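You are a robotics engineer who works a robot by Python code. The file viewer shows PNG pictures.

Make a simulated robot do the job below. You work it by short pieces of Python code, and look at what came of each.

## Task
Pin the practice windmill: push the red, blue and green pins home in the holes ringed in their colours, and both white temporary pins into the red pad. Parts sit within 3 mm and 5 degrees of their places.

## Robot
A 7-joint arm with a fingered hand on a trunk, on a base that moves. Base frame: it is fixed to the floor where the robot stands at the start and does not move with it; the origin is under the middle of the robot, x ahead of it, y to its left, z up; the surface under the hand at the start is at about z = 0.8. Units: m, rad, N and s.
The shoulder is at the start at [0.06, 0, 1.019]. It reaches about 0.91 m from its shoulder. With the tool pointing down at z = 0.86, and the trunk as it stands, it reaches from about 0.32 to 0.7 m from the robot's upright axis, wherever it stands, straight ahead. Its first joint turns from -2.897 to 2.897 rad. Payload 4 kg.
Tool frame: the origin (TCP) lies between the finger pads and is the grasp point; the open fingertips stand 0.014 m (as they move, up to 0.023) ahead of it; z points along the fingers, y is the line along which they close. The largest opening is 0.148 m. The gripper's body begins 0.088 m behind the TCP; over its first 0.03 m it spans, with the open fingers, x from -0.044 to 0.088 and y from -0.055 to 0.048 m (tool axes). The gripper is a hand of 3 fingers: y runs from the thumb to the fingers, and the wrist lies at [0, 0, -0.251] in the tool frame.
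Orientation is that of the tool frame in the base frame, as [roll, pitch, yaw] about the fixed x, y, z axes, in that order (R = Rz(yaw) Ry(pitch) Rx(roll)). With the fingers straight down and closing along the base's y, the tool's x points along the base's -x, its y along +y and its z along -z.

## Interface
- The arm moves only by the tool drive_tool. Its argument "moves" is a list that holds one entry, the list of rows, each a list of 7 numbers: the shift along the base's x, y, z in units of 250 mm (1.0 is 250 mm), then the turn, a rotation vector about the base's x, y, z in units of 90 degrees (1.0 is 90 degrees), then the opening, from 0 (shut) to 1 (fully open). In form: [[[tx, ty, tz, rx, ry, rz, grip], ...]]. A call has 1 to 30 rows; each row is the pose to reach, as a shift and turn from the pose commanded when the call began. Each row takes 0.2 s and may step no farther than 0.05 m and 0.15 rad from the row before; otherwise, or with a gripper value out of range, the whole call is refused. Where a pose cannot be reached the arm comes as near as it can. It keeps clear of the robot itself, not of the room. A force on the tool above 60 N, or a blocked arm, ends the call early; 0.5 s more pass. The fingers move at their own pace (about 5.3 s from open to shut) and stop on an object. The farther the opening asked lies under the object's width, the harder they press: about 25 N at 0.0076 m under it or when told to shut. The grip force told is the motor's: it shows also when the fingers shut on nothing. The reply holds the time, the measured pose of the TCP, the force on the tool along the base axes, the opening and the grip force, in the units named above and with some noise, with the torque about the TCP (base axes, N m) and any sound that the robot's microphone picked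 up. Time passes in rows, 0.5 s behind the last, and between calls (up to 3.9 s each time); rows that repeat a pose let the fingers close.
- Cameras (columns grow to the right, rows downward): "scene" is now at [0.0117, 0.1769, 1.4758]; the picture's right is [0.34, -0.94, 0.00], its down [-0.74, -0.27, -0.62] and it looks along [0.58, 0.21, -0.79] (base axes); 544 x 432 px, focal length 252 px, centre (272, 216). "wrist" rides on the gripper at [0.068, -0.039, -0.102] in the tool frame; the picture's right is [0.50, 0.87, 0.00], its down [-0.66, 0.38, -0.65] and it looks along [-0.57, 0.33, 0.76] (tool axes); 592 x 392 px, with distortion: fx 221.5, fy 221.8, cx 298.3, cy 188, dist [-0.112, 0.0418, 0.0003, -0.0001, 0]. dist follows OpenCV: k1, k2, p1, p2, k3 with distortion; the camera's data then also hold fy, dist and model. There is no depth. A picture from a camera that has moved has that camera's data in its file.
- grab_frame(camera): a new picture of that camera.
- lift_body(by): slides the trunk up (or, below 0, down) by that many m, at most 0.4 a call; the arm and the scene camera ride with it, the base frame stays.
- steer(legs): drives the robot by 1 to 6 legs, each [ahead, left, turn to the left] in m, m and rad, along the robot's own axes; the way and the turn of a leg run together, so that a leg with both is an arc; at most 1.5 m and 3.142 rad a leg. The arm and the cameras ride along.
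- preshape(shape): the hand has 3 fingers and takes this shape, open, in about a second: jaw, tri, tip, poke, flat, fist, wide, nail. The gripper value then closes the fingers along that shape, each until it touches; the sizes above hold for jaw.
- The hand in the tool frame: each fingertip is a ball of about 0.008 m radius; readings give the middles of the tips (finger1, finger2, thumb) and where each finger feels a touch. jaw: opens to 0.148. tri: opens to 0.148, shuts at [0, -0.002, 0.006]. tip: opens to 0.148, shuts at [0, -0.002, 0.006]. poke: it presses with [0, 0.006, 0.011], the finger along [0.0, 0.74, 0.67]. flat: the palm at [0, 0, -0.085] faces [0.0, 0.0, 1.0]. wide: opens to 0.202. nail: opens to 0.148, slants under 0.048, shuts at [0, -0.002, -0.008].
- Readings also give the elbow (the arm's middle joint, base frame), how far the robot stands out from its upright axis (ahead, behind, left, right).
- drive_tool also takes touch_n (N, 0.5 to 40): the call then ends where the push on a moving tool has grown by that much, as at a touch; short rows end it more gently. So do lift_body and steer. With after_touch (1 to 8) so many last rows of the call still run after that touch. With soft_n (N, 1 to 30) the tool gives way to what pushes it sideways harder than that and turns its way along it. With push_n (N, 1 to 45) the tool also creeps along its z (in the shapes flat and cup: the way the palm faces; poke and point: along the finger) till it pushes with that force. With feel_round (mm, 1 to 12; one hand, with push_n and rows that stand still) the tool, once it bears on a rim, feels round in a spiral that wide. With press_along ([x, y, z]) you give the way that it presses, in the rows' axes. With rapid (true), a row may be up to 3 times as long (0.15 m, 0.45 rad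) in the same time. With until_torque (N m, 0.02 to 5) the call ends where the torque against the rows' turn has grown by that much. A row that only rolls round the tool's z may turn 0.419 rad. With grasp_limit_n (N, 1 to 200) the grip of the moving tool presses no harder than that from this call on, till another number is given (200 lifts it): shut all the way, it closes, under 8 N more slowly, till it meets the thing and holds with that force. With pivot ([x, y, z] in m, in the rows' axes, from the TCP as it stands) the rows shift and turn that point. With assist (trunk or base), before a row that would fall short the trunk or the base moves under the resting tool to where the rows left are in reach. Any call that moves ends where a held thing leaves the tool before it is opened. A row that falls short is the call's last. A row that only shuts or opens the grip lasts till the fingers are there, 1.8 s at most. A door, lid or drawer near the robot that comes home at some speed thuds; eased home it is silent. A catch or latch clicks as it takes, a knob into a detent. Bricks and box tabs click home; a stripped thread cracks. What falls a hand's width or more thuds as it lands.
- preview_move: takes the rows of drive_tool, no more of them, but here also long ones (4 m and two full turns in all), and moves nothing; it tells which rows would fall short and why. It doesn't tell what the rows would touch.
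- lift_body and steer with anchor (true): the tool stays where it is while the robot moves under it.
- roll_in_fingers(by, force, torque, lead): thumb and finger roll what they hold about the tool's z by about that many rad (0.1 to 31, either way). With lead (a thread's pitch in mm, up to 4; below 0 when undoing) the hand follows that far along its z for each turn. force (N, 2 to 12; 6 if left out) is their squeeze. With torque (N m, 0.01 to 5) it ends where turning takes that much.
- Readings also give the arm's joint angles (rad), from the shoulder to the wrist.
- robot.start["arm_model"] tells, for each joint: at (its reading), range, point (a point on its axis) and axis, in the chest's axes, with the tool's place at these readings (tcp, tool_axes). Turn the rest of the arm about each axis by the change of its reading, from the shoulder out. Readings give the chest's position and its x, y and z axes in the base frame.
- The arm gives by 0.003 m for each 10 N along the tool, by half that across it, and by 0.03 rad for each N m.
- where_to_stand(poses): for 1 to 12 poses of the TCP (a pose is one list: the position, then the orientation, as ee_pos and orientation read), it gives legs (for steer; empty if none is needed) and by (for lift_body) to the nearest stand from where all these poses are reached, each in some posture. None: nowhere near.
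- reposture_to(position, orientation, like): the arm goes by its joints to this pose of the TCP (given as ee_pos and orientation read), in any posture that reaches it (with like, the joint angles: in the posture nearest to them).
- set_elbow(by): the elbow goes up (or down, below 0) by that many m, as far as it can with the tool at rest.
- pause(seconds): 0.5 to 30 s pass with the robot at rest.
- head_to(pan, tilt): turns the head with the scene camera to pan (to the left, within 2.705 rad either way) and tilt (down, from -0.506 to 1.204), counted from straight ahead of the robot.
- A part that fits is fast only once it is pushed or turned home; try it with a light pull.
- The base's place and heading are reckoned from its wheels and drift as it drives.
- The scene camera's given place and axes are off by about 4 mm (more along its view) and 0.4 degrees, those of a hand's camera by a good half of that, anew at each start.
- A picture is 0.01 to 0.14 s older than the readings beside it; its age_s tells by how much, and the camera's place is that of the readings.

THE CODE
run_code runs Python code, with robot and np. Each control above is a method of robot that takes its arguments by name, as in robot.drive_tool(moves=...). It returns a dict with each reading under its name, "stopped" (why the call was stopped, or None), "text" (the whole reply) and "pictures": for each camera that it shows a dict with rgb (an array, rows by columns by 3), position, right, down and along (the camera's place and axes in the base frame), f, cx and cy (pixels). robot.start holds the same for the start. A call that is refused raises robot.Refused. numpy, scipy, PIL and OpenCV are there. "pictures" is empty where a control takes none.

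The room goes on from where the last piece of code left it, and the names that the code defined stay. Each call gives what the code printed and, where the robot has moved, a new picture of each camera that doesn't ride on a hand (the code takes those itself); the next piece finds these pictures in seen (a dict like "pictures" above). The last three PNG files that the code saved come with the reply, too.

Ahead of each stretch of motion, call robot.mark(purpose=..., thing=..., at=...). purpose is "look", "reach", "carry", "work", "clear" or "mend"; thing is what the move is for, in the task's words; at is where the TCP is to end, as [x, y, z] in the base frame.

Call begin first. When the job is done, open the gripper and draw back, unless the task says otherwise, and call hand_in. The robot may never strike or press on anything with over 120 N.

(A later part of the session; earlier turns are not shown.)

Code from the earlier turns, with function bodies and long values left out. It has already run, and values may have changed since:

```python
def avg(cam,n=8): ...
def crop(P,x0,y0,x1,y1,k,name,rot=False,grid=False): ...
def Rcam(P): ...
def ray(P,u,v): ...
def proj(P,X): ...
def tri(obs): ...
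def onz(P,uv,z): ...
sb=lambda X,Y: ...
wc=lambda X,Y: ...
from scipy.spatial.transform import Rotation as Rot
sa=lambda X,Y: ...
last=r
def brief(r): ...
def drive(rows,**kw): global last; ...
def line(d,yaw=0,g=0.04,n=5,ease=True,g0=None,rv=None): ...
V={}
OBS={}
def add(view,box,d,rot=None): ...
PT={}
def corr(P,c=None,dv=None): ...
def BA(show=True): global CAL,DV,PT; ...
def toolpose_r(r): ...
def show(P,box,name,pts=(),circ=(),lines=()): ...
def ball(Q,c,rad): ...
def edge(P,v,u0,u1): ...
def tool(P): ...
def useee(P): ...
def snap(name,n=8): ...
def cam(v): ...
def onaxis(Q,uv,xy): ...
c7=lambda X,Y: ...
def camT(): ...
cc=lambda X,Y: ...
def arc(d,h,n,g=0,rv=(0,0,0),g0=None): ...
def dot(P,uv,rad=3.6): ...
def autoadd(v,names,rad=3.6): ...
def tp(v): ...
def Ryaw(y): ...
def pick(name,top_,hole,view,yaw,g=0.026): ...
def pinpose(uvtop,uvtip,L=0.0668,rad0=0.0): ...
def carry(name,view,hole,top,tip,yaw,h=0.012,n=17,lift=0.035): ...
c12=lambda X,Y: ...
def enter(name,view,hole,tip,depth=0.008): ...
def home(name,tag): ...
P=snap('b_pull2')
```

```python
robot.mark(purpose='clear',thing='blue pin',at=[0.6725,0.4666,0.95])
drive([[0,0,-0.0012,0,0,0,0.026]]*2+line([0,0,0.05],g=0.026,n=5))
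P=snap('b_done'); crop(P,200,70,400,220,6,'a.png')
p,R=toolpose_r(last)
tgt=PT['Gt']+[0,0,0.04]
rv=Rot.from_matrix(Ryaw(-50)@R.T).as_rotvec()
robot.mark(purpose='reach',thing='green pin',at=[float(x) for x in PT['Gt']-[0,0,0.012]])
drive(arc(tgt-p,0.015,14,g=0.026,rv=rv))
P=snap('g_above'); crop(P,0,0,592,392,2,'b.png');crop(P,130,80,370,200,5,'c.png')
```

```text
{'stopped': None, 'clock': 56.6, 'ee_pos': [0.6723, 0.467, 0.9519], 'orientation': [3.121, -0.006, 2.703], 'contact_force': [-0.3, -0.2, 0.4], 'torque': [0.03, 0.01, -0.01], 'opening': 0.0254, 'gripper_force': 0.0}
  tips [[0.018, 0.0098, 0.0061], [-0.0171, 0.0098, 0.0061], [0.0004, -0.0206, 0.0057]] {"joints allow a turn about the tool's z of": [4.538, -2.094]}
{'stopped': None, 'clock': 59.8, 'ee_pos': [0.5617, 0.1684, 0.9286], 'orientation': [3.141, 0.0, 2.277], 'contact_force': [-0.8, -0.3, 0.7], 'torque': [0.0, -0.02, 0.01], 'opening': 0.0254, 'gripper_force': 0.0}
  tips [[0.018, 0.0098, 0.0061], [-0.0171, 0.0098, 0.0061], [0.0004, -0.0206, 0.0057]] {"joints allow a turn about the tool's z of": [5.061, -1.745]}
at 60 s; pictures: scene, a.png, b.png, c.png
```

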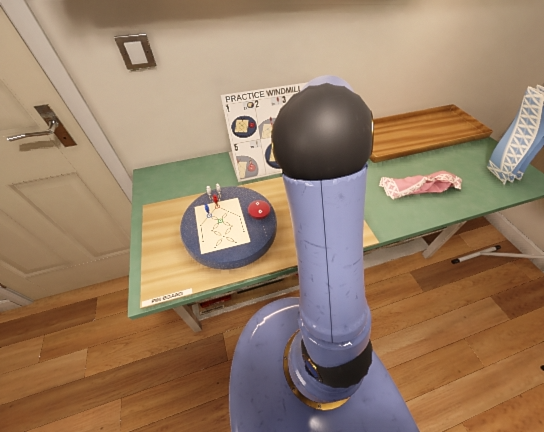

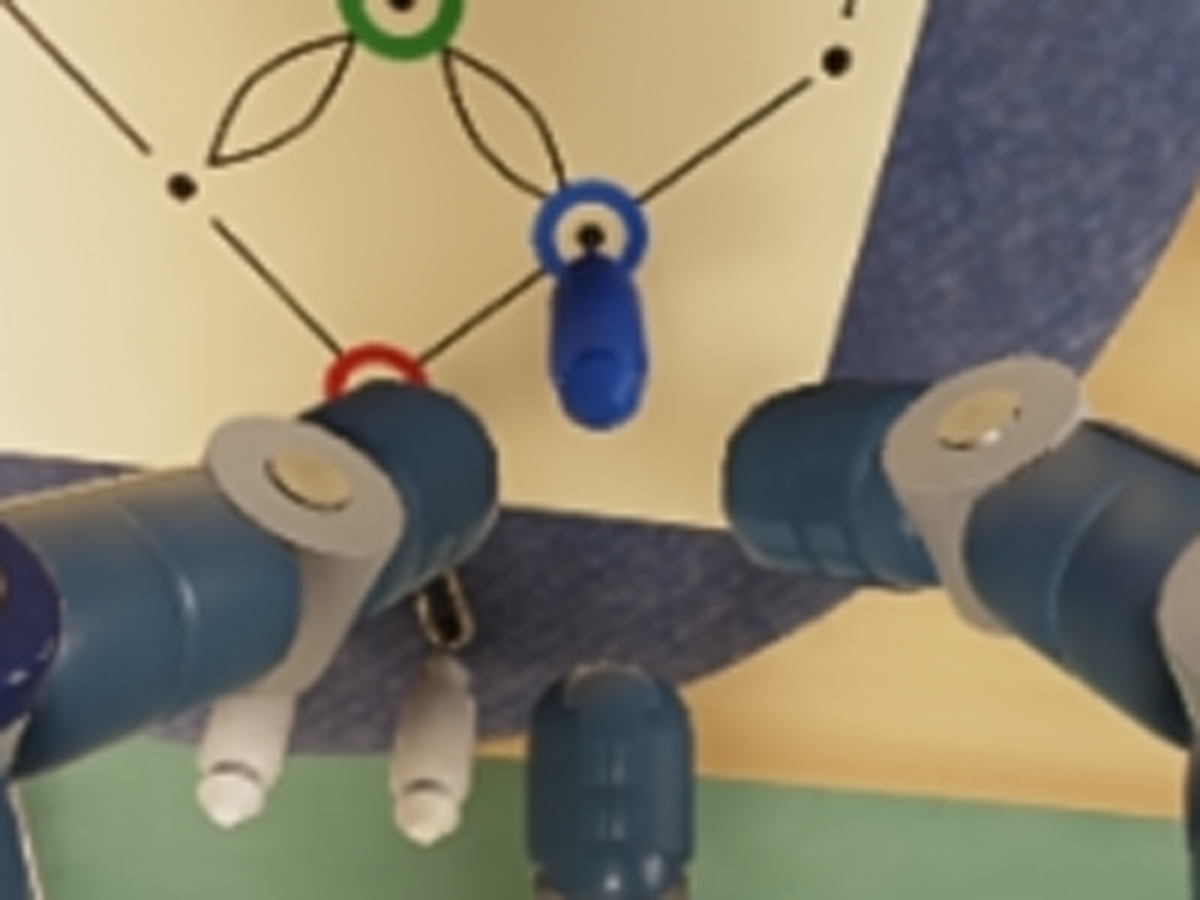

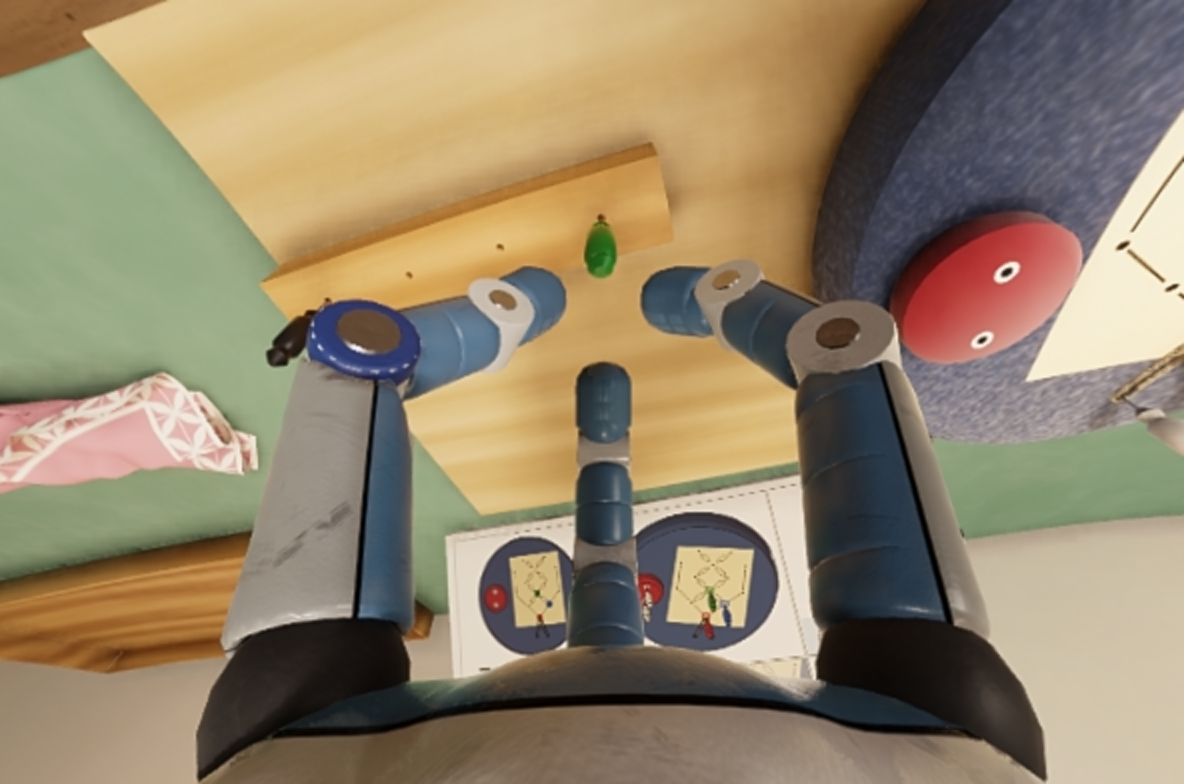

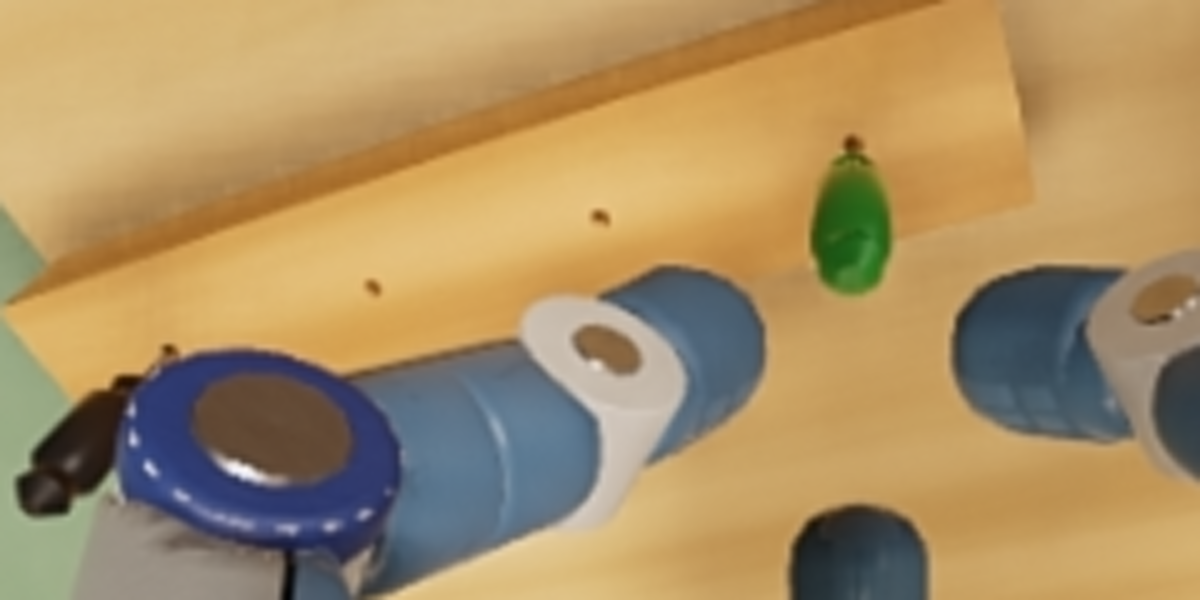

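```python
add('g_above',(130,80,5),{'Gh':(853,144),'Rh':(600,217),'Bh':(373,287),'Gt':(851,279)})
autoadd('g_above',['pad1'],3.5);autoadd('g_above',['pad2','d10'],4.5)
autoadd('b_done',['ringG'],4);autoadd('b_done',['d1','d2','d3','d9','d10'],5)
add('b_done',(200,70,6),{'w1h':(448,628),'w1t':(426,832),'w2t':(227,815)})
BA(show=['Gt','Gh','ringG','w1h','w1t','w2t','pad1','pad2'])
print('blue top',onaxis(cam('b_done'),(200+602/6-.5,70+412/6-.5),PT['ringB']),PT['ringB'])
if pick('green pin',PT['Gt']-[0,0,0.001],PT['Gh'],'g_above',-50):
    P=snap('g_grip'); crop(P,230,80,370,240,7,'a.png')
    robot.mark(purpose='carry',thing='green pin',at=[0.641,0.439,0.925])
    drive([[0,0,z,0,0,0,0] for z in [0.002,0.005,0.009,0.014,0.02,0.028,0.04,0.055,0.066]])
    P=snap('g_lift'); crop(P,230,80,370,240,7,'b.png')
```

```text
pad1 [490.4 170.9] [ 0.2  -1.22]; 
pad2 [502.7 137.2] [ 0.49 -1.16]; d10 [560.3 123.8] [ 0.88 -1.26]; 
ringG [265.9  68.7] [0.37 0.05]; 
d1 [229.5 100.8] [ 0.35 -0.08]; d2 [226.7  19.4] [ 0.54 -0.06]; d3 [309.2  32.1] [0.59 0.11]; d9 [338.5  79.5] [0.35 0.18]; d10 [190.   59.5] [ 0.62 -0.05]; 
CAL [-0.0014  0.0039  0.0006 -0.0035 -0.0019  0.0033] sd [0.0001 0.0013 0.0014 0.0009 0.0008 0.0007] rms 0.1299588558407464
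big {('b_above', 'Gt'): array([-0.4341,  0.6995])}
Gh [0.5631 0.1682 0.8368] [0.0003 0.0003 0.002 ]
Gt [0.5621 0.1676 0.8893] [0.0002 0.0003 0.002 ]
pad1 [0.6498 0.3152 0.8854] [0.0003 0.0003 0.0019]
pad2 [0.6159 0.3174 0.8854] [0.0002 0.0003 0.0019]
ringG [0.6407 0.4388 0.8634] [0.0002 0.0002 0.0019]
w1h [0.7521 0.4465 0.8572] [0.004  0.0004 0.0052]
w1t [0.7432 0.4467 0.9183] [0.0028 0.0003 0.003 ]
w2t [0.7424 0.4171 0.9174] [0.0027 0.0008 0.003 ]
blue top [0.6724 0.467  0.9171] [0.6724 0.4668 0.8634]
{'stopped': None, 'clock': 61.5, 'ee_pos': [0.5626, 0.1676, 0.8764], 'orientation': [3.141, 0.0, 2.268], 'contact_force': [0.2, -0.7, 0.1], 'torque': [0.06, 0.0, -0.01], 'opening': 0.0254, 'gripper_force': 0.0}
  tips [[0.018, 0.0098, 0.0061], [-0.0171, 0.0098, 0.0061], [0.0004, -0.0206, 0.0057]] {"joints allow a turn about the tool's z of": [5.061, -1.92]}
err [-0.0001  0.0002 -0.0001]
{'stopped': None, 'clock': 63.6, 'ee_pos': [0.563, 0.1676, 0.8754], 'orientation': [3.141, -0.001, 2.267], 'contact_force': [-0.5, -0.3, -0.5], 'torque': [0.04, 0.01, 0.03], 'opening': 0.0074, 'gripper_force': 15.2}
  tips [[0.0112, 0.0065, 0.0042], [-0.0104, 0.0058, 0.0046], [0.0002, -0.0089, 0.0052]] {'mean force': [0.23, -0.01, -0.21], 'touch': [[0.0067, 0.0042, 0.0045], [-0.0051, 0.0043, 0.0052], [0.0004, -0.0038, 0.006]], "joints allow a turn about the tool's z of": [5.061, -1.92]}
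{'stopped': None, 'clock': 65.8, 'ee_pos': [0.5622, 0.1671, 0.9422], 'orientation': [3.141, 0.0, 2.267], 'contact_force': [-0.3, 0.0, -0.3], 'torque': [0.01, 0.0, -0.01], 'opening': 0.0073, 'gripper_force': 14.2}
  tips [[0.0112, 0.0065, 0.0042], [-0.0104, 0.0058, 0.0046], [0.0002, -0.0089, 0.0052]] {'touch': [[0.0067, 0.0045, 0.0057], [-0.005, 0.0038, 0.004], [-0.0002, -0.0045, 0.0055]], "joints allow a turn about the tool's z of": [5.061, -1.745]}
at 66 s; pictures: scene, a.png, b.png
```

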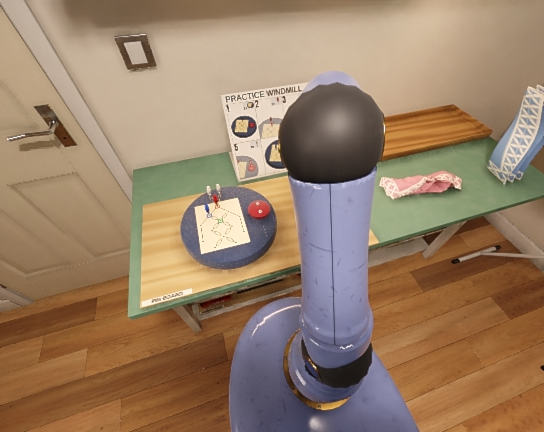

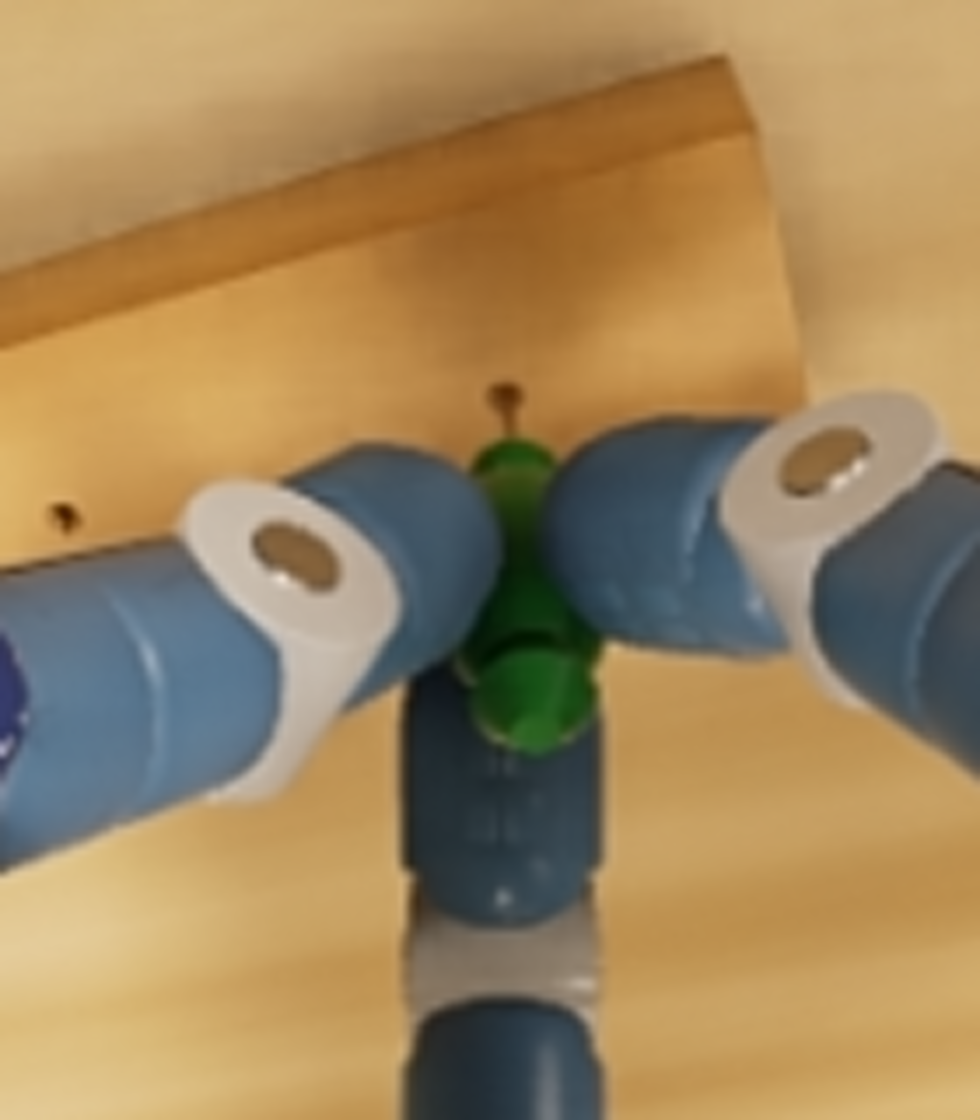

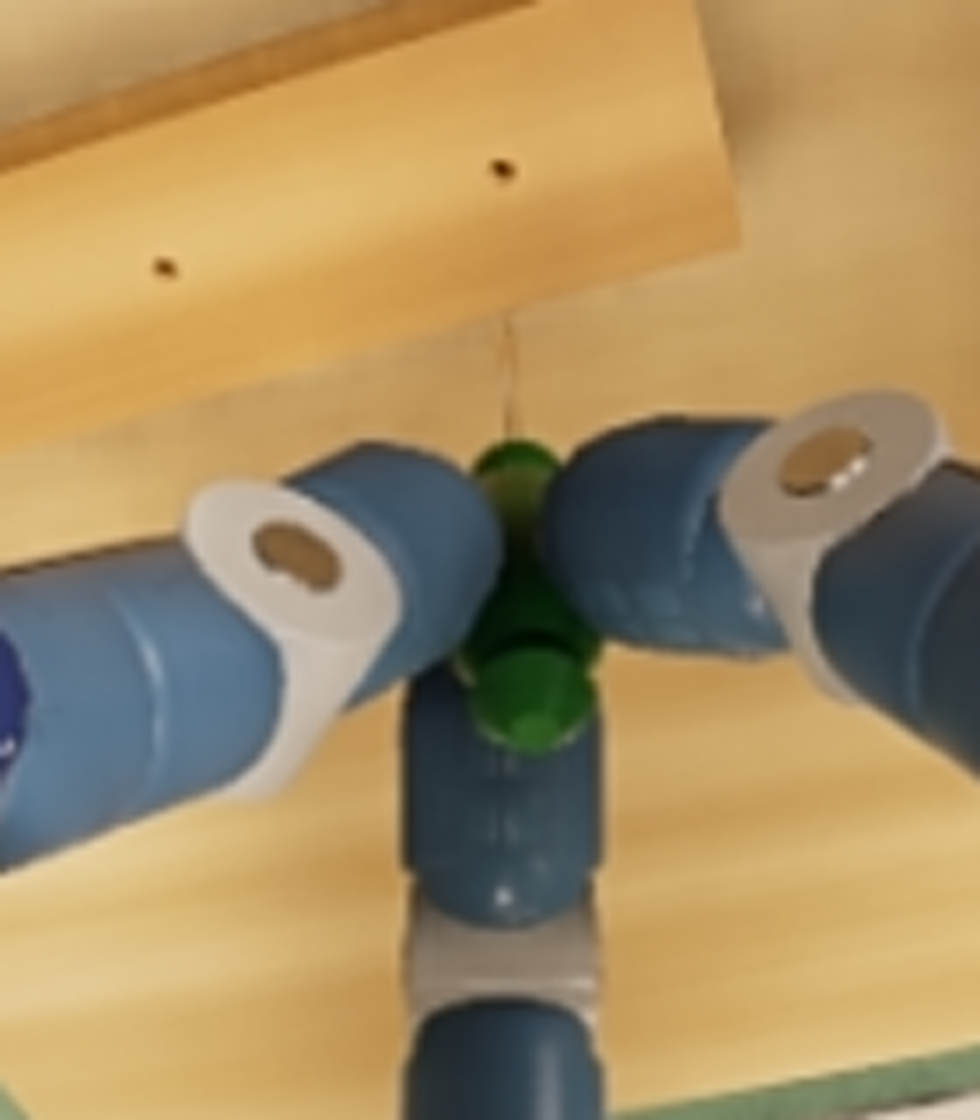

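```python
def ctr(rs):
    T=np.mean([r['touch'] for r in rs],0)[:,:2];A=2*(T[1:]-T[0]);b=(T[1:]**2).sum(1)-(T[0]**2).sum();c=np.linalg.solve(A,b)
    return c,c@[np.sqrt(3)/2,-0.5]
add('g_grip',(230,80,7),{'Gh':(505,397),'Rh':(65,517)})
add('g_lift',(230,80,7),{'Gh':(502,169),'Rh':(165,267)})
autoadd('g_lift',['pad1'],3.5);autoadd('g_lift',['pad2','d10'],4.5)
BA(show=['Gh','ringG'])
for vs,a,b in [(['r_lift','r_over','r_near'],cc(520,717),cc(476,331)),(['b_grip','b_lift','b_over'],c12(464,965),c12(427,264)),(['g_grip','g_lift'],cc(535,732),cc(506,325))]:
    c,rad=ctr([V[v]['r'] for v in vs]);print(c,rad,pinpose(a,b,0.068,rad))
p,R=tp('g_grip');print('hole in tool',R.T@(PT['Gh']-p),'top',R.T@(PT['Gt']-p))
top,tip=pinpose(a,b,0.068,rad)
carry('green pin','g_lift',PT['ringG'],top,tip,-62,h=0.008,n=14,lift=0.035)
P=snap('g_over'); crop(P,265,105,335,195,12,'a.png'); crop(P,0,0,592,392,2,'b.png')
```

```text
pad1 [483.8 159.6] [-1.09  0.7 ]; 
pad2 [494.1 126.3] [-1.59  0.73]; d10 [549.5 114.1] [-1.23  1.2 ]; 
CAL [-0.0014  0.0037  0.0006 -0.0036 -0.0021  0.0027] sd [0.0001 0.0013 0.0014 0.0009 0.0008 0.0007] rms 0.1330879997713562
big {('b_above', 'Gt'): array([-0.4216,  0.6981])}
Gh [0.5632 0.1682 0.8363] [0.0002 0.0002 0.002 ]
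ringG [0.6406 0.4387 0.8632] [0.0002 0.0002 0.0019]
[ 0.0009 -0.0002] 0.0008633621140283229 (array([ 0.0017,  0.0005, -0.0144]), array([-0.0012, -0.0019,  0.0535]))
[0.0006 0.0006] 0.0001817238537870704 (array([ 0.0005,  0.0008, -0.0153]), array([ 0.0004, -0.0005,  0.0526]))
[0.0009 0.0021] -0.0002666058070305902 (array([ 0.0007,  0.0024, -0.014 ]), array([0.0009, 0.0007, 0.054 ]))
hole in tool [0.0001 0.0009 0.0391] top [ 0.0003 -0.0003 -0.0136]
rv [ 0.0115 -0.0216 -0.2086] tgt [0.6392 0.437  0.9251]
{'stopped': None, 'clock': 69.0, 'ee_pos': [0.641, 0.4376, 0.9232], 'orientation': [3.12, 0.003, 2.061], 'contact_force': [0.4, -0.7, 0.8], 'torque': [-0.03, -0.03, 0.02], 'opening': 0.0073, 'gripper_force': 15.5}
  tips [[0.0112, 0.0065, 0.0042], [-0.0104, 0.0058, 0.0046], [0.0002, -0.0089, 0.0052]] {'touch': [[0.0061, 0.0036, 0.005], [-0.0044, 0.0042, 0.0052], [0.0001, -0.0041, 0.0059]], "joints allow a turn about the tool's z of": [4.014, -2.793]}
at 69 s; pictures: scene, a.png, b.png
```

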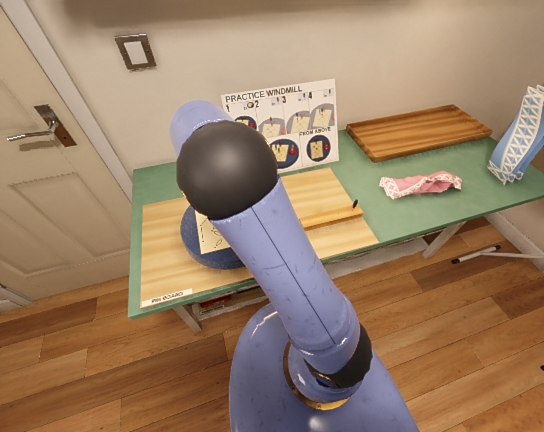

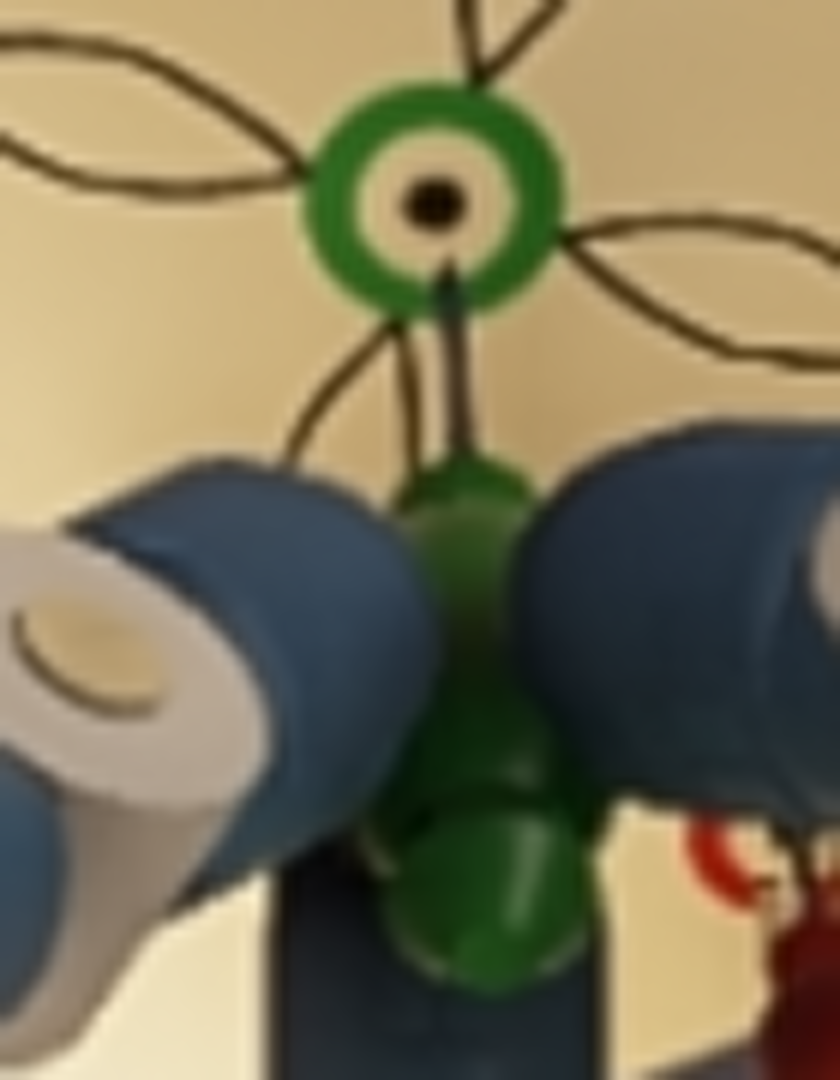

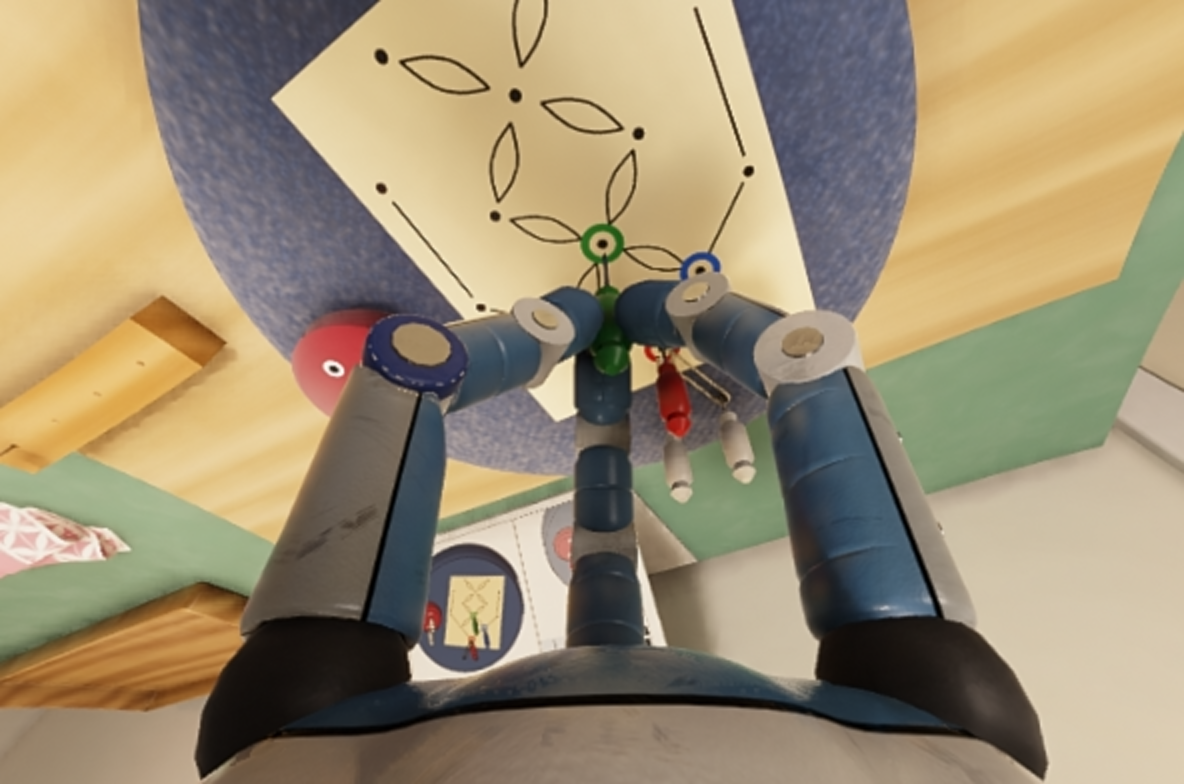

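```python
autoadd('g_over',['ringG'],4.2);autoadd('g_over',['d2','d3','d4','d5','d7','d9'],5.5);autoadd('g_over',['pad2'],3.5)
BA(show=['ringG'])
def pp(vs,a,b):
    c,rad=ctr([V[v]['r'] for v in vs]);top,tip=pinpose(a,b,0.068,rad)
    d=tip-camT()['position'];tip=tip+d/np.linalg.norm(d)*0.0006;print(c,top,tip);return top,tip
top,tip=pp(['g_grip','g_lift','g_over'],c12(494,956),c12(447,260))
enter('green pin into the green-ringed hole','g_over',PT['ringG'],tip,depth=0.007)
P=snap('g_in'); crop(P,265,105,335,195,12,'a.png');crop(V['g_over'],315,165,395,260,12,'b.png')
autoadd('g_in',['d2','d3','d4','d5','d7','d9'],5.8);BA(show=['ringG'])
p,R=tp('g_in');print(PT['ringG']-(p+R@tip))
```

```text
ringG [299.9 121.1] [0.88 0.51]; 
d2 [246.1 106.9] [0.99 0.69]; d3 [318.   65.5] [0.87 0.89]; d4 [255.9  46.3] [1.43 1.03]; d5 [187.6  26.4] [2.64 1.53]; d7 [188.3  92.4] [1.9  1.34]; d9 [373.3  84.4] [0.55 0.68]; 
pad2 [164.9 183.4] [1.55 0.63]; 
CAL [-0.0014  0.0041  0.0002 -0.0035 -0.0024  0.0028] sd [0.0001 0.0013 0.0014 0.0008 0.0007 0.0007] rms 0.13338515731863435
big {('b_above', 'Gt'): array([-0.421 ,  0.6968])}
ringG [0.6407 0.4387 0.8636] [0.0002 0.0002 0.0019]
[0.0008 0.0019] [ 0.0007  0.0022 -0.0147] [0.0006 0.0008 0.0538]
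offset [-0.001  -0.     -0.0061]
{'stopped': None, 'clock': 71.1, 'ee_pos': [0.6381, 0.4367, 0.9126], 'orientation': [3.12, 0.001, 2.061], 'contact_force': [0.1, -0.1, 0.3], 'torque': [0.03, 0.01, 0.01], 'opening': 0.0073, 'gripper_force': 14.8}
  tips [[0.0112, 0.0065, 0.0042], [-0.0104, 0.0058, 0.0046], [0.0002, -0.0089, 0.0052]] {'touch': [[0.0059, 0.0037, 0.0042], [-0.005, 0.0036, 0.005], [0.0003, -0.0042, 0.0061]], "joints allow a turn about the tool's z of": [4.014, -2.793]}
d2 [247.2 115.3] [-1.15 -0.17]; d3 [322.8  72.7] [-0.7  -0.52]; d4 [257.8  52.7] [-1.1  -0.63]; d5 [186.9  32.4] [-1.82 -0.81]; d7 [187.3 100.7] [-1.32  0.  ]; d9 [380.3  92.2] [-0.45 -0.39]; 
CAL [-0.0014  0.0039  0.0004 -0.0034 -0.0022  0.0029] sd [0.0001 0.0013 0.0014 0.0008 0.0007 0.0007] rms 0.13226302833484457
big {('b_above', 'Gt'): array([-0.4208,  0.6963])}
ringG [0.6406 0.4387 0.8633] [0.0002 0.0001 0.0019]
[0.0004 0.0003 0.0049]
at 71 s; pictures: scene, a.png, b.png
```

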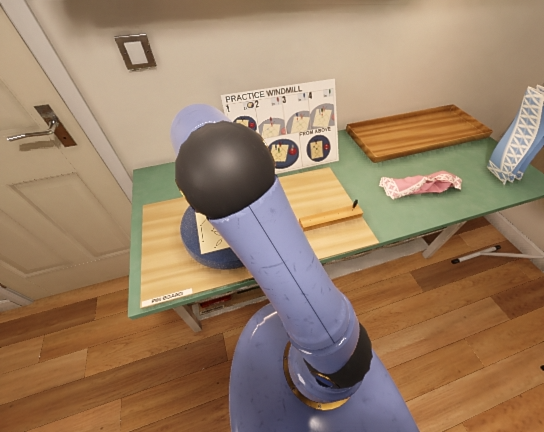

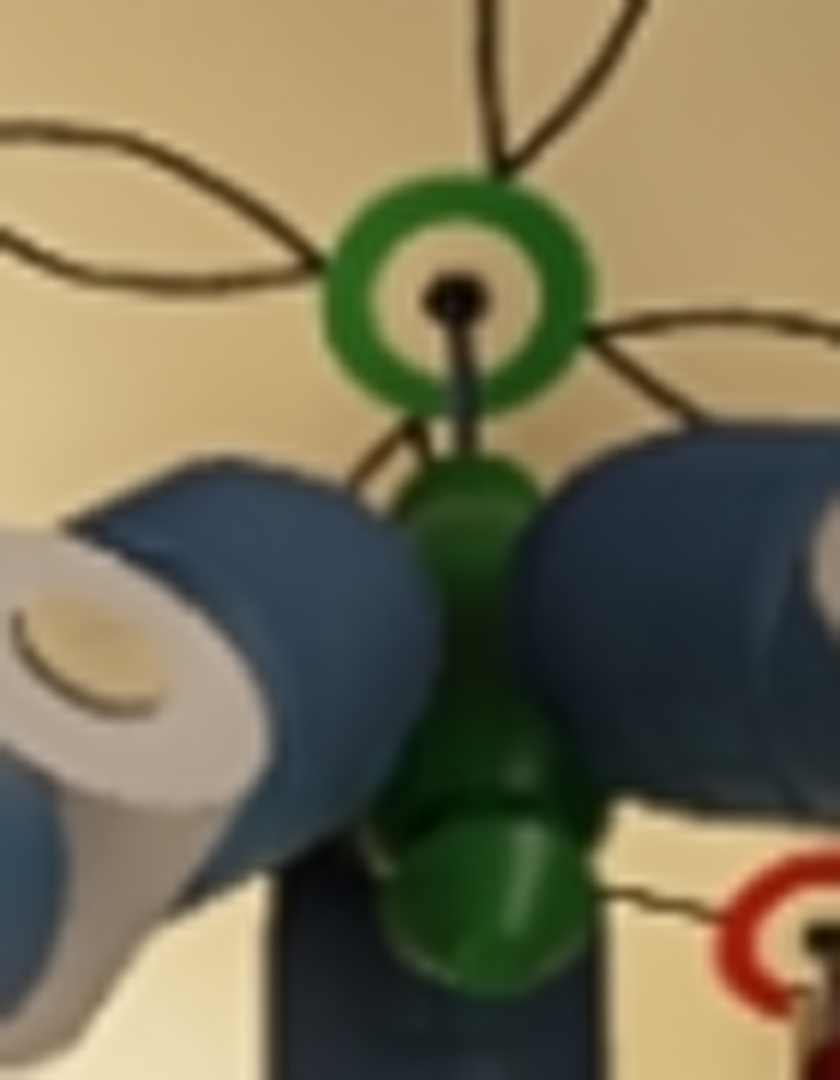

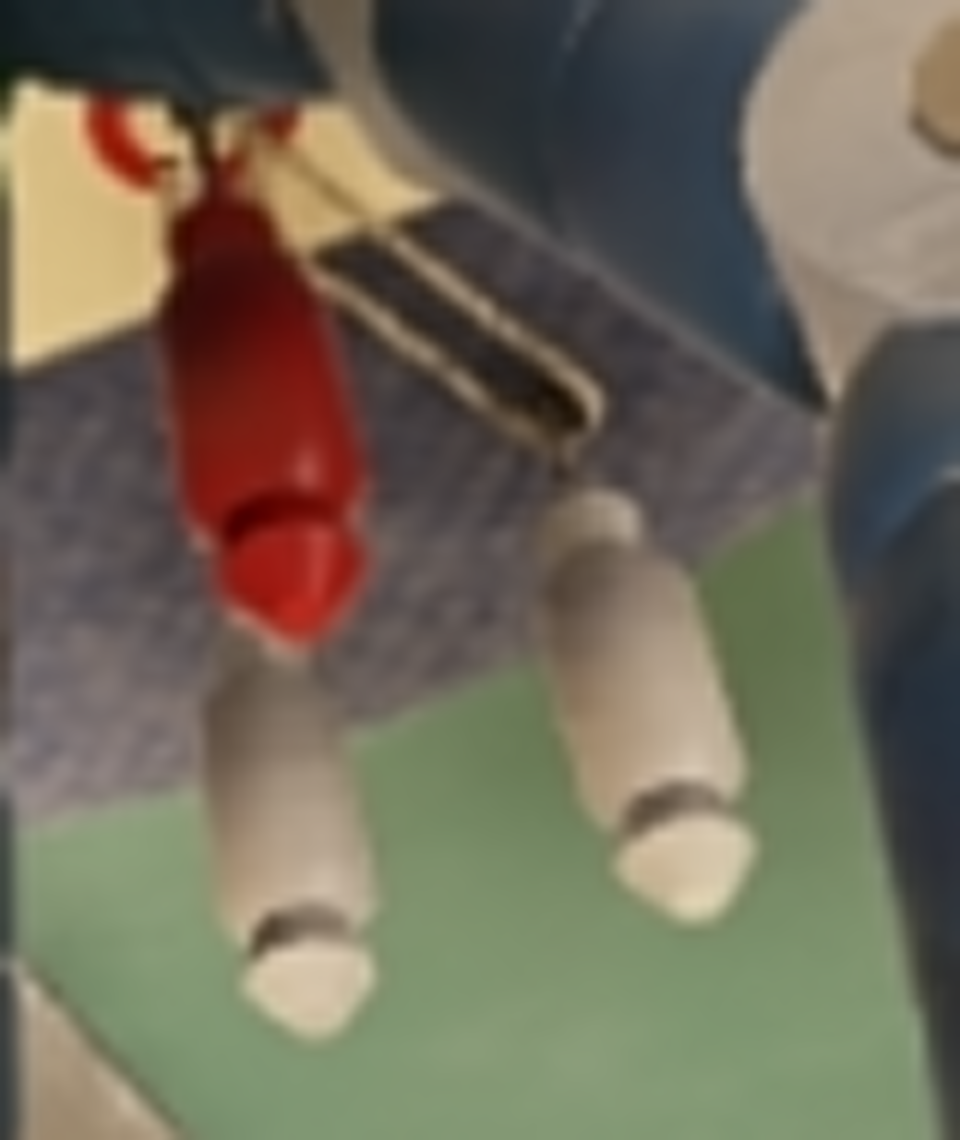

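```python
add('g_over',(315,165,12),{'w1h':(552,405),'w1t':(695,908),'w2t':(316,1026),'Rt2':(301,632)})
add('r_done',(200,70,6),{'Rt2':(600,406)})
def home(name,tag):
    r=drive([[0,0,-z,0,0,0,0] for z in np.arange(0.002,0.0225,0.002)],touch_n=7)
    P=snap(tag+'_home'); crop(P,265,105,335,195,12,'a.png')
    if 'snap' not in str(r.get('heard')): return False
    robot.mark(purpose='work',thing=name+' (light pull to check)',at=[r['ee_pos'][0],r['ee_pos'][1],r['ee_pos'][2]+0.002])
    drive([[0,0,z,0,0,0,0] for z in [0.0012,0.0022,0.003,0.003,0.003,0.003]],touch_n=6)
    P=snap(tag+'_pull'); crop(P,265,105,335,195,12,'b.png');return True
home('green pin','g')
crop(V['r_pull'],215,130,295,240,10,'c.png')
```

```text
{'stopped': "stopped in row 9: the force on the tool changed by as much as was asked; the commanded pose now lies on the row's line, as far along as the tool got", 'clock': 73.3, 'ee_pos': [0.6373, 0.4363, 0.9006], 'orientation': [3.118, 0.001, 2.061], 'contact_force': [-0.5, -0.2, 3.3], 'torque': [-0.01, 0.0, -0.02], 'opening': 0.0079, 'gripper_force': 14.7}
  tips [[0.0112, 0.0065, 0.0042], [-0.0104, 0.0058, 0.0046], [0.0002, -0.0089, 0.0052]] {'touch': [[0.0062, 0.004, 0.0051], [-0.0051, 0.0035, 0.0051], [0.0001, -0.0039, 0.0045]], "joints allow a turn about the tool's z of": [4.014, -3.665], 'heard': 'snap', 'stopped in row 9': "the force on the tool changed by as much as was asked; the commanded pose now lies on the row's line, as far along as the tool got"}
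{'stopped': None, 'clock': 75.0, 'ee_pos': [0.6379, 0.4365, 0.9016], 'orientation': [3.12, 0.001, 2.061], 'contact_force': [-0.7, 0.1, -1.8], 'torque': [-0.01, 0.06, 0.01], 'opening': 0.0079, 'gripper_force': 15.1}
  tips [[0.0112, 0.0065, 0.0042], [-0.0104, 0.0058, 0.0046], [0.0002, -0.0089, 0.0052]] {'mean force': [0.07, -0.04, -1.61], 'touch': [[0.0061, 0.0041, 0.0049], [-0.0052, 0.0033, 0.0048], [-0.0002, -0.0045, 0.0048]], "joints allow a turn about the tool's z of": [4.014, -2.793]}
at 75 s; pictures: scene, a.png, b.png, c.png
```

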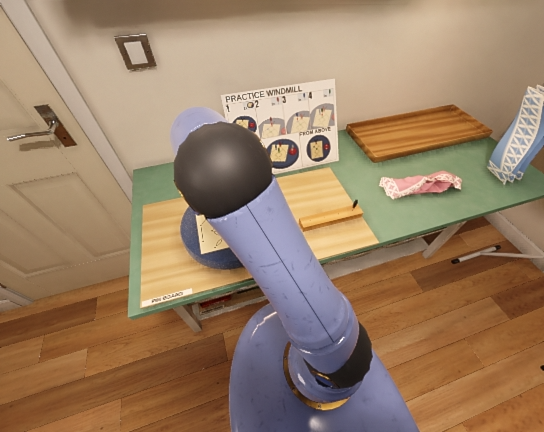

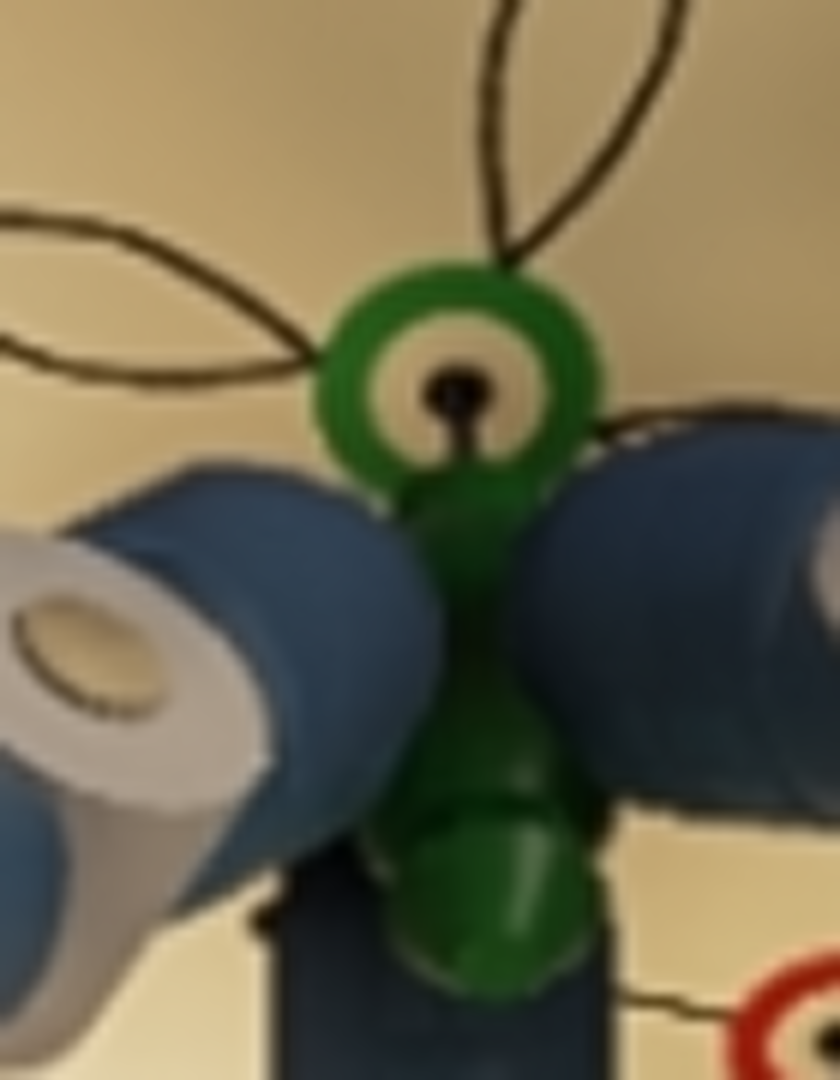

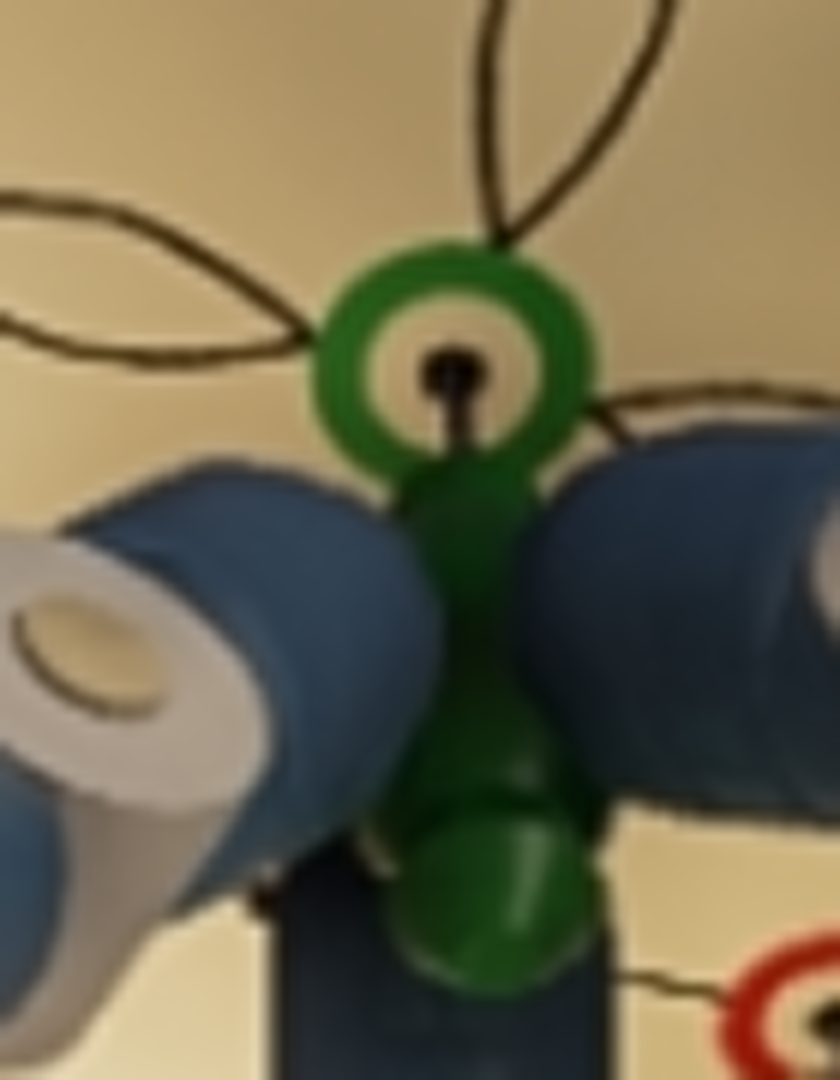

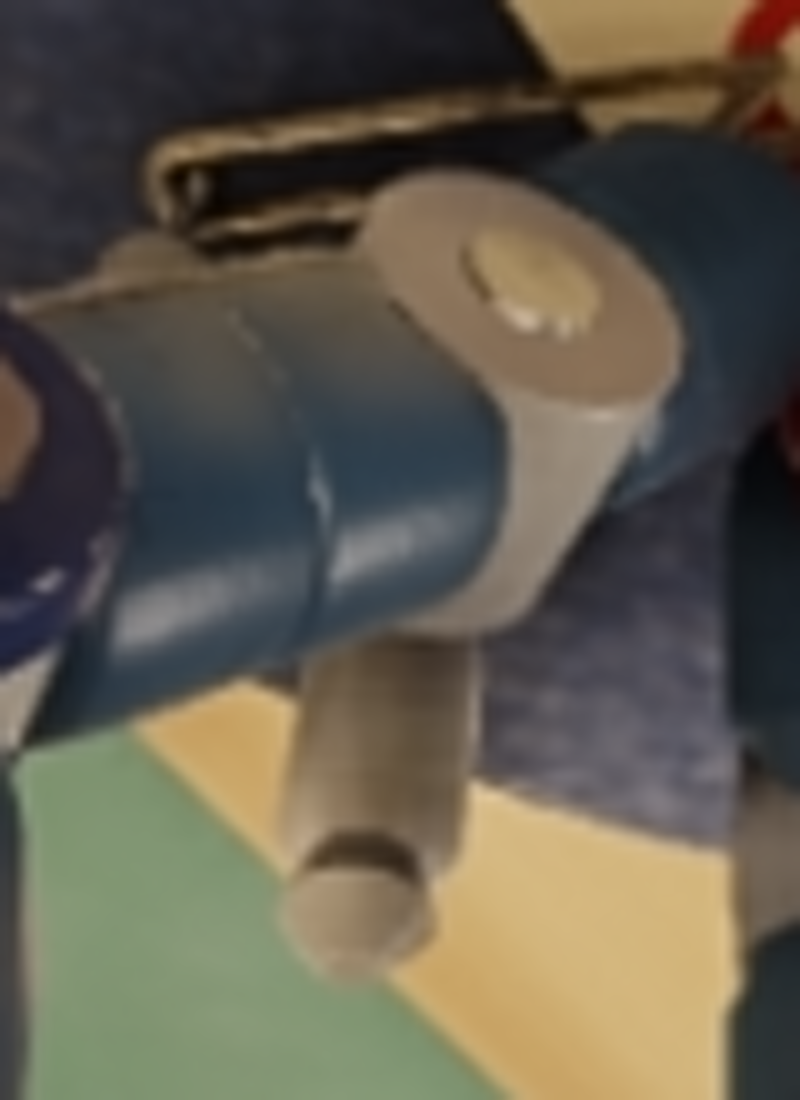

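```python
add('r_pull',(215,130,10),{'w2h':(198,185),'w1t':(352,962)})
add('b_above',(490,150,8),{'w2h':(513,765)})
BA(show=['w1h','w1t','w2h','w2t','Rt2','ringR','ringB','ringG'])
print('w2h',onz(cam('r_pull'),OBS['r_pull','w2h'],PT['w1h'][2]))
# finger1 joints from the cap centres (cap about 9.5 mm from the finger's plane)
Q=camT();e=np.array([np.sqrt(3)/2,.5,0]);nrm=np.array([.5,-np.sqrt(3)/2,0])
for uv in [(727/2,279/2),(838/2,332/2)]:
    o,d=ray(Q,*uv);X=o+d*(0.0095-o@nrm)/(d@nrm);print('f1 joint r,z',X@e,X[2])
for uv in [(503/2,299/2),(363/2,331/2)]:
    o,d=ray(Q,*uv);X=o+d*(0.0105-o[0])/(d[0]);print('thumb joint r,z',-X[1],X[2])
def clear(c,others,yaw):
    out=[]
    for o in others:
        d=(PT[o]-PT[c])[:2];m=[]
        for a in np.radians(np.array([30,150,-90])+yaw):
            u=np.array([np.cos(a),np.sin(a)]);t=np.clip(d@u,0.012,0.05);m.append(np.linalg.norm(d-t*u))
        out.append(round(1000*(min(m)-0.0155),1))
    return out
for y in [-30,-25,-22,-19,-15]: print(y,clear('w2t',['w1t','ringR'],y),clear('w1t',['ringR'],y),clear('pad1',['pad2'],y),clear('pad2',['pad1'],y))
```

```text
CAL [-0.0014  0.0039  0.0003 -0.0032 -0.0022  0.0028] sd [0.0001 0.0013 0.0014 0.0008 0.0007 0.0006] rms 0.1356267136646578
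big {('b_above', 'Gt'): array([-0.4147,  0.6998])}
Rt2 [0.7004 0.4347 0.9163] [0.0003 0.0002 0.0019]
ringB [0.6724 0.4667 0.8634] [0.0002 0.0002 0.0019]
ringG [0.6406 0.4387 0.8634] [0.0002 0.0001 0.0019]
ringR [0.7005 0.435  0.8634] [0.0003 0.0003 0.0019]
w1h [0.7491 0.4465 0.8607] [0.0016 0.0003 0.0026]
w1t [0.7459 0.4462 0.9159] [0.0003 0.0002 0.0019]
w2h [0.745  0.4172 0.864 ] [0.0004 0.0003 0.002 ]
w2t [0.7437 0.4165 0.9162] [0.0014 0.0005 0.0022]
w2h [0.7468 0.4185 0.8607]
f1 joint r,z 0.03753677140783436 -0.016047339522010706
f1 joint r,z 0.05034191955967528 -0.04540706160041706
thumb joint r,z 0.03145945296218845 -0.020922024113405352
thumb joint r,z 0.051630195439623876 -0.04688344675117852
-30 [np.float64(1.3), np.float64(12.7)] [np.float64(18.2)] [np.float64(12.8)] [np.float64(-13.3)]
-25 [np.float64(3.4), np.float64(9.3)] [np.float64(20.9)] [np.float64(11.1)] [np.float64(-10.3)]
-22 [np.float64(4.5), np.float64(7.2)] [np.float64(22.4)] [np.float64(9.9)] [np.float64(-8.6)]
-19 [np.float64(5.7), np.float64(5.0)] [np.float64(23.8)] [np.float64(8.7)] [np.float64(-6.8)]
-15 [np.float64(7.1), np.float64(2.0)] [np.float64(24.6)] [np.float64(7.0)] [np.float64(-4.6)]
at 75 s; pictures: none, as the robot has not moved
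```

```python
robot.mark(purpose='clear',thing='green pin',at=[0.639,0.437,0.945])
drive([[0,0,-0.0012,0,0,0,0.026]]*2+line([0,0,0.042],g=0.026,n=5))
P=snap('g_done'); crop(P,250,80,420,240,6,'a.png')
p,R=toolpose_r(last)
tgt=PT['w2t']+[0.0003,0,0.03]
rv=Rot.from_matrix(Ryaw(-19.5)@R.T).as_rotvec()
robot.mark(purpose='reach',thing='first white temporary pin',at=[float(x) for x in PT['w2t']-[0,0,0.013]])
drive(arc(tgt-p,0.01,10,g=0.026,rv=rv))
P=snap('w2_above'); crop(P,0,0,592,392,2,'b.png');crop(P,250,20,410,180,7,'c.png')
```

```text
{'stopped': None, 'clock': 76.8, 'ee_pos': [0.6378, 0.4357, 0.9439], 'orientation': [3.118, 0.001, 2.061], 'contact_force': [0.3, -0.5, -0.6], 'torque': [0.0, -0.03, -0.01], 'opening': 0.0274, 'gripper_force': 0.1}
  tips [[0.018, 0.0118, 0.0052], [-0.0172, 0.01, 0.0058], [-0.0002, -0.0209, 0.0065]] {"joints allow a turn about the tool's z of": [4.014, -2.793]}
{'stopped': None, 'clock': 79.3, 'ee_pos': [0.7448, 0.4175, 0.947], 'orientation': [-3.14, -0.002, 2.8], 'contact_force': [-0.5, 0.8, -0.2], 'torque': [0.01, 0.0, 0.01], 'opening': 0.0274, 'gripper_force': 0.1}
  tips [[0.018, 0.0118, 0.0052], [-0.0172, 0.01, 0.0058], [-0.0002, -0.0209, 0.0065]] {"joints allow a turn about the tool's z of": [4.538, -1.92]}
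at 79 s; pictures: scene, a.png, b.png, c.png
```

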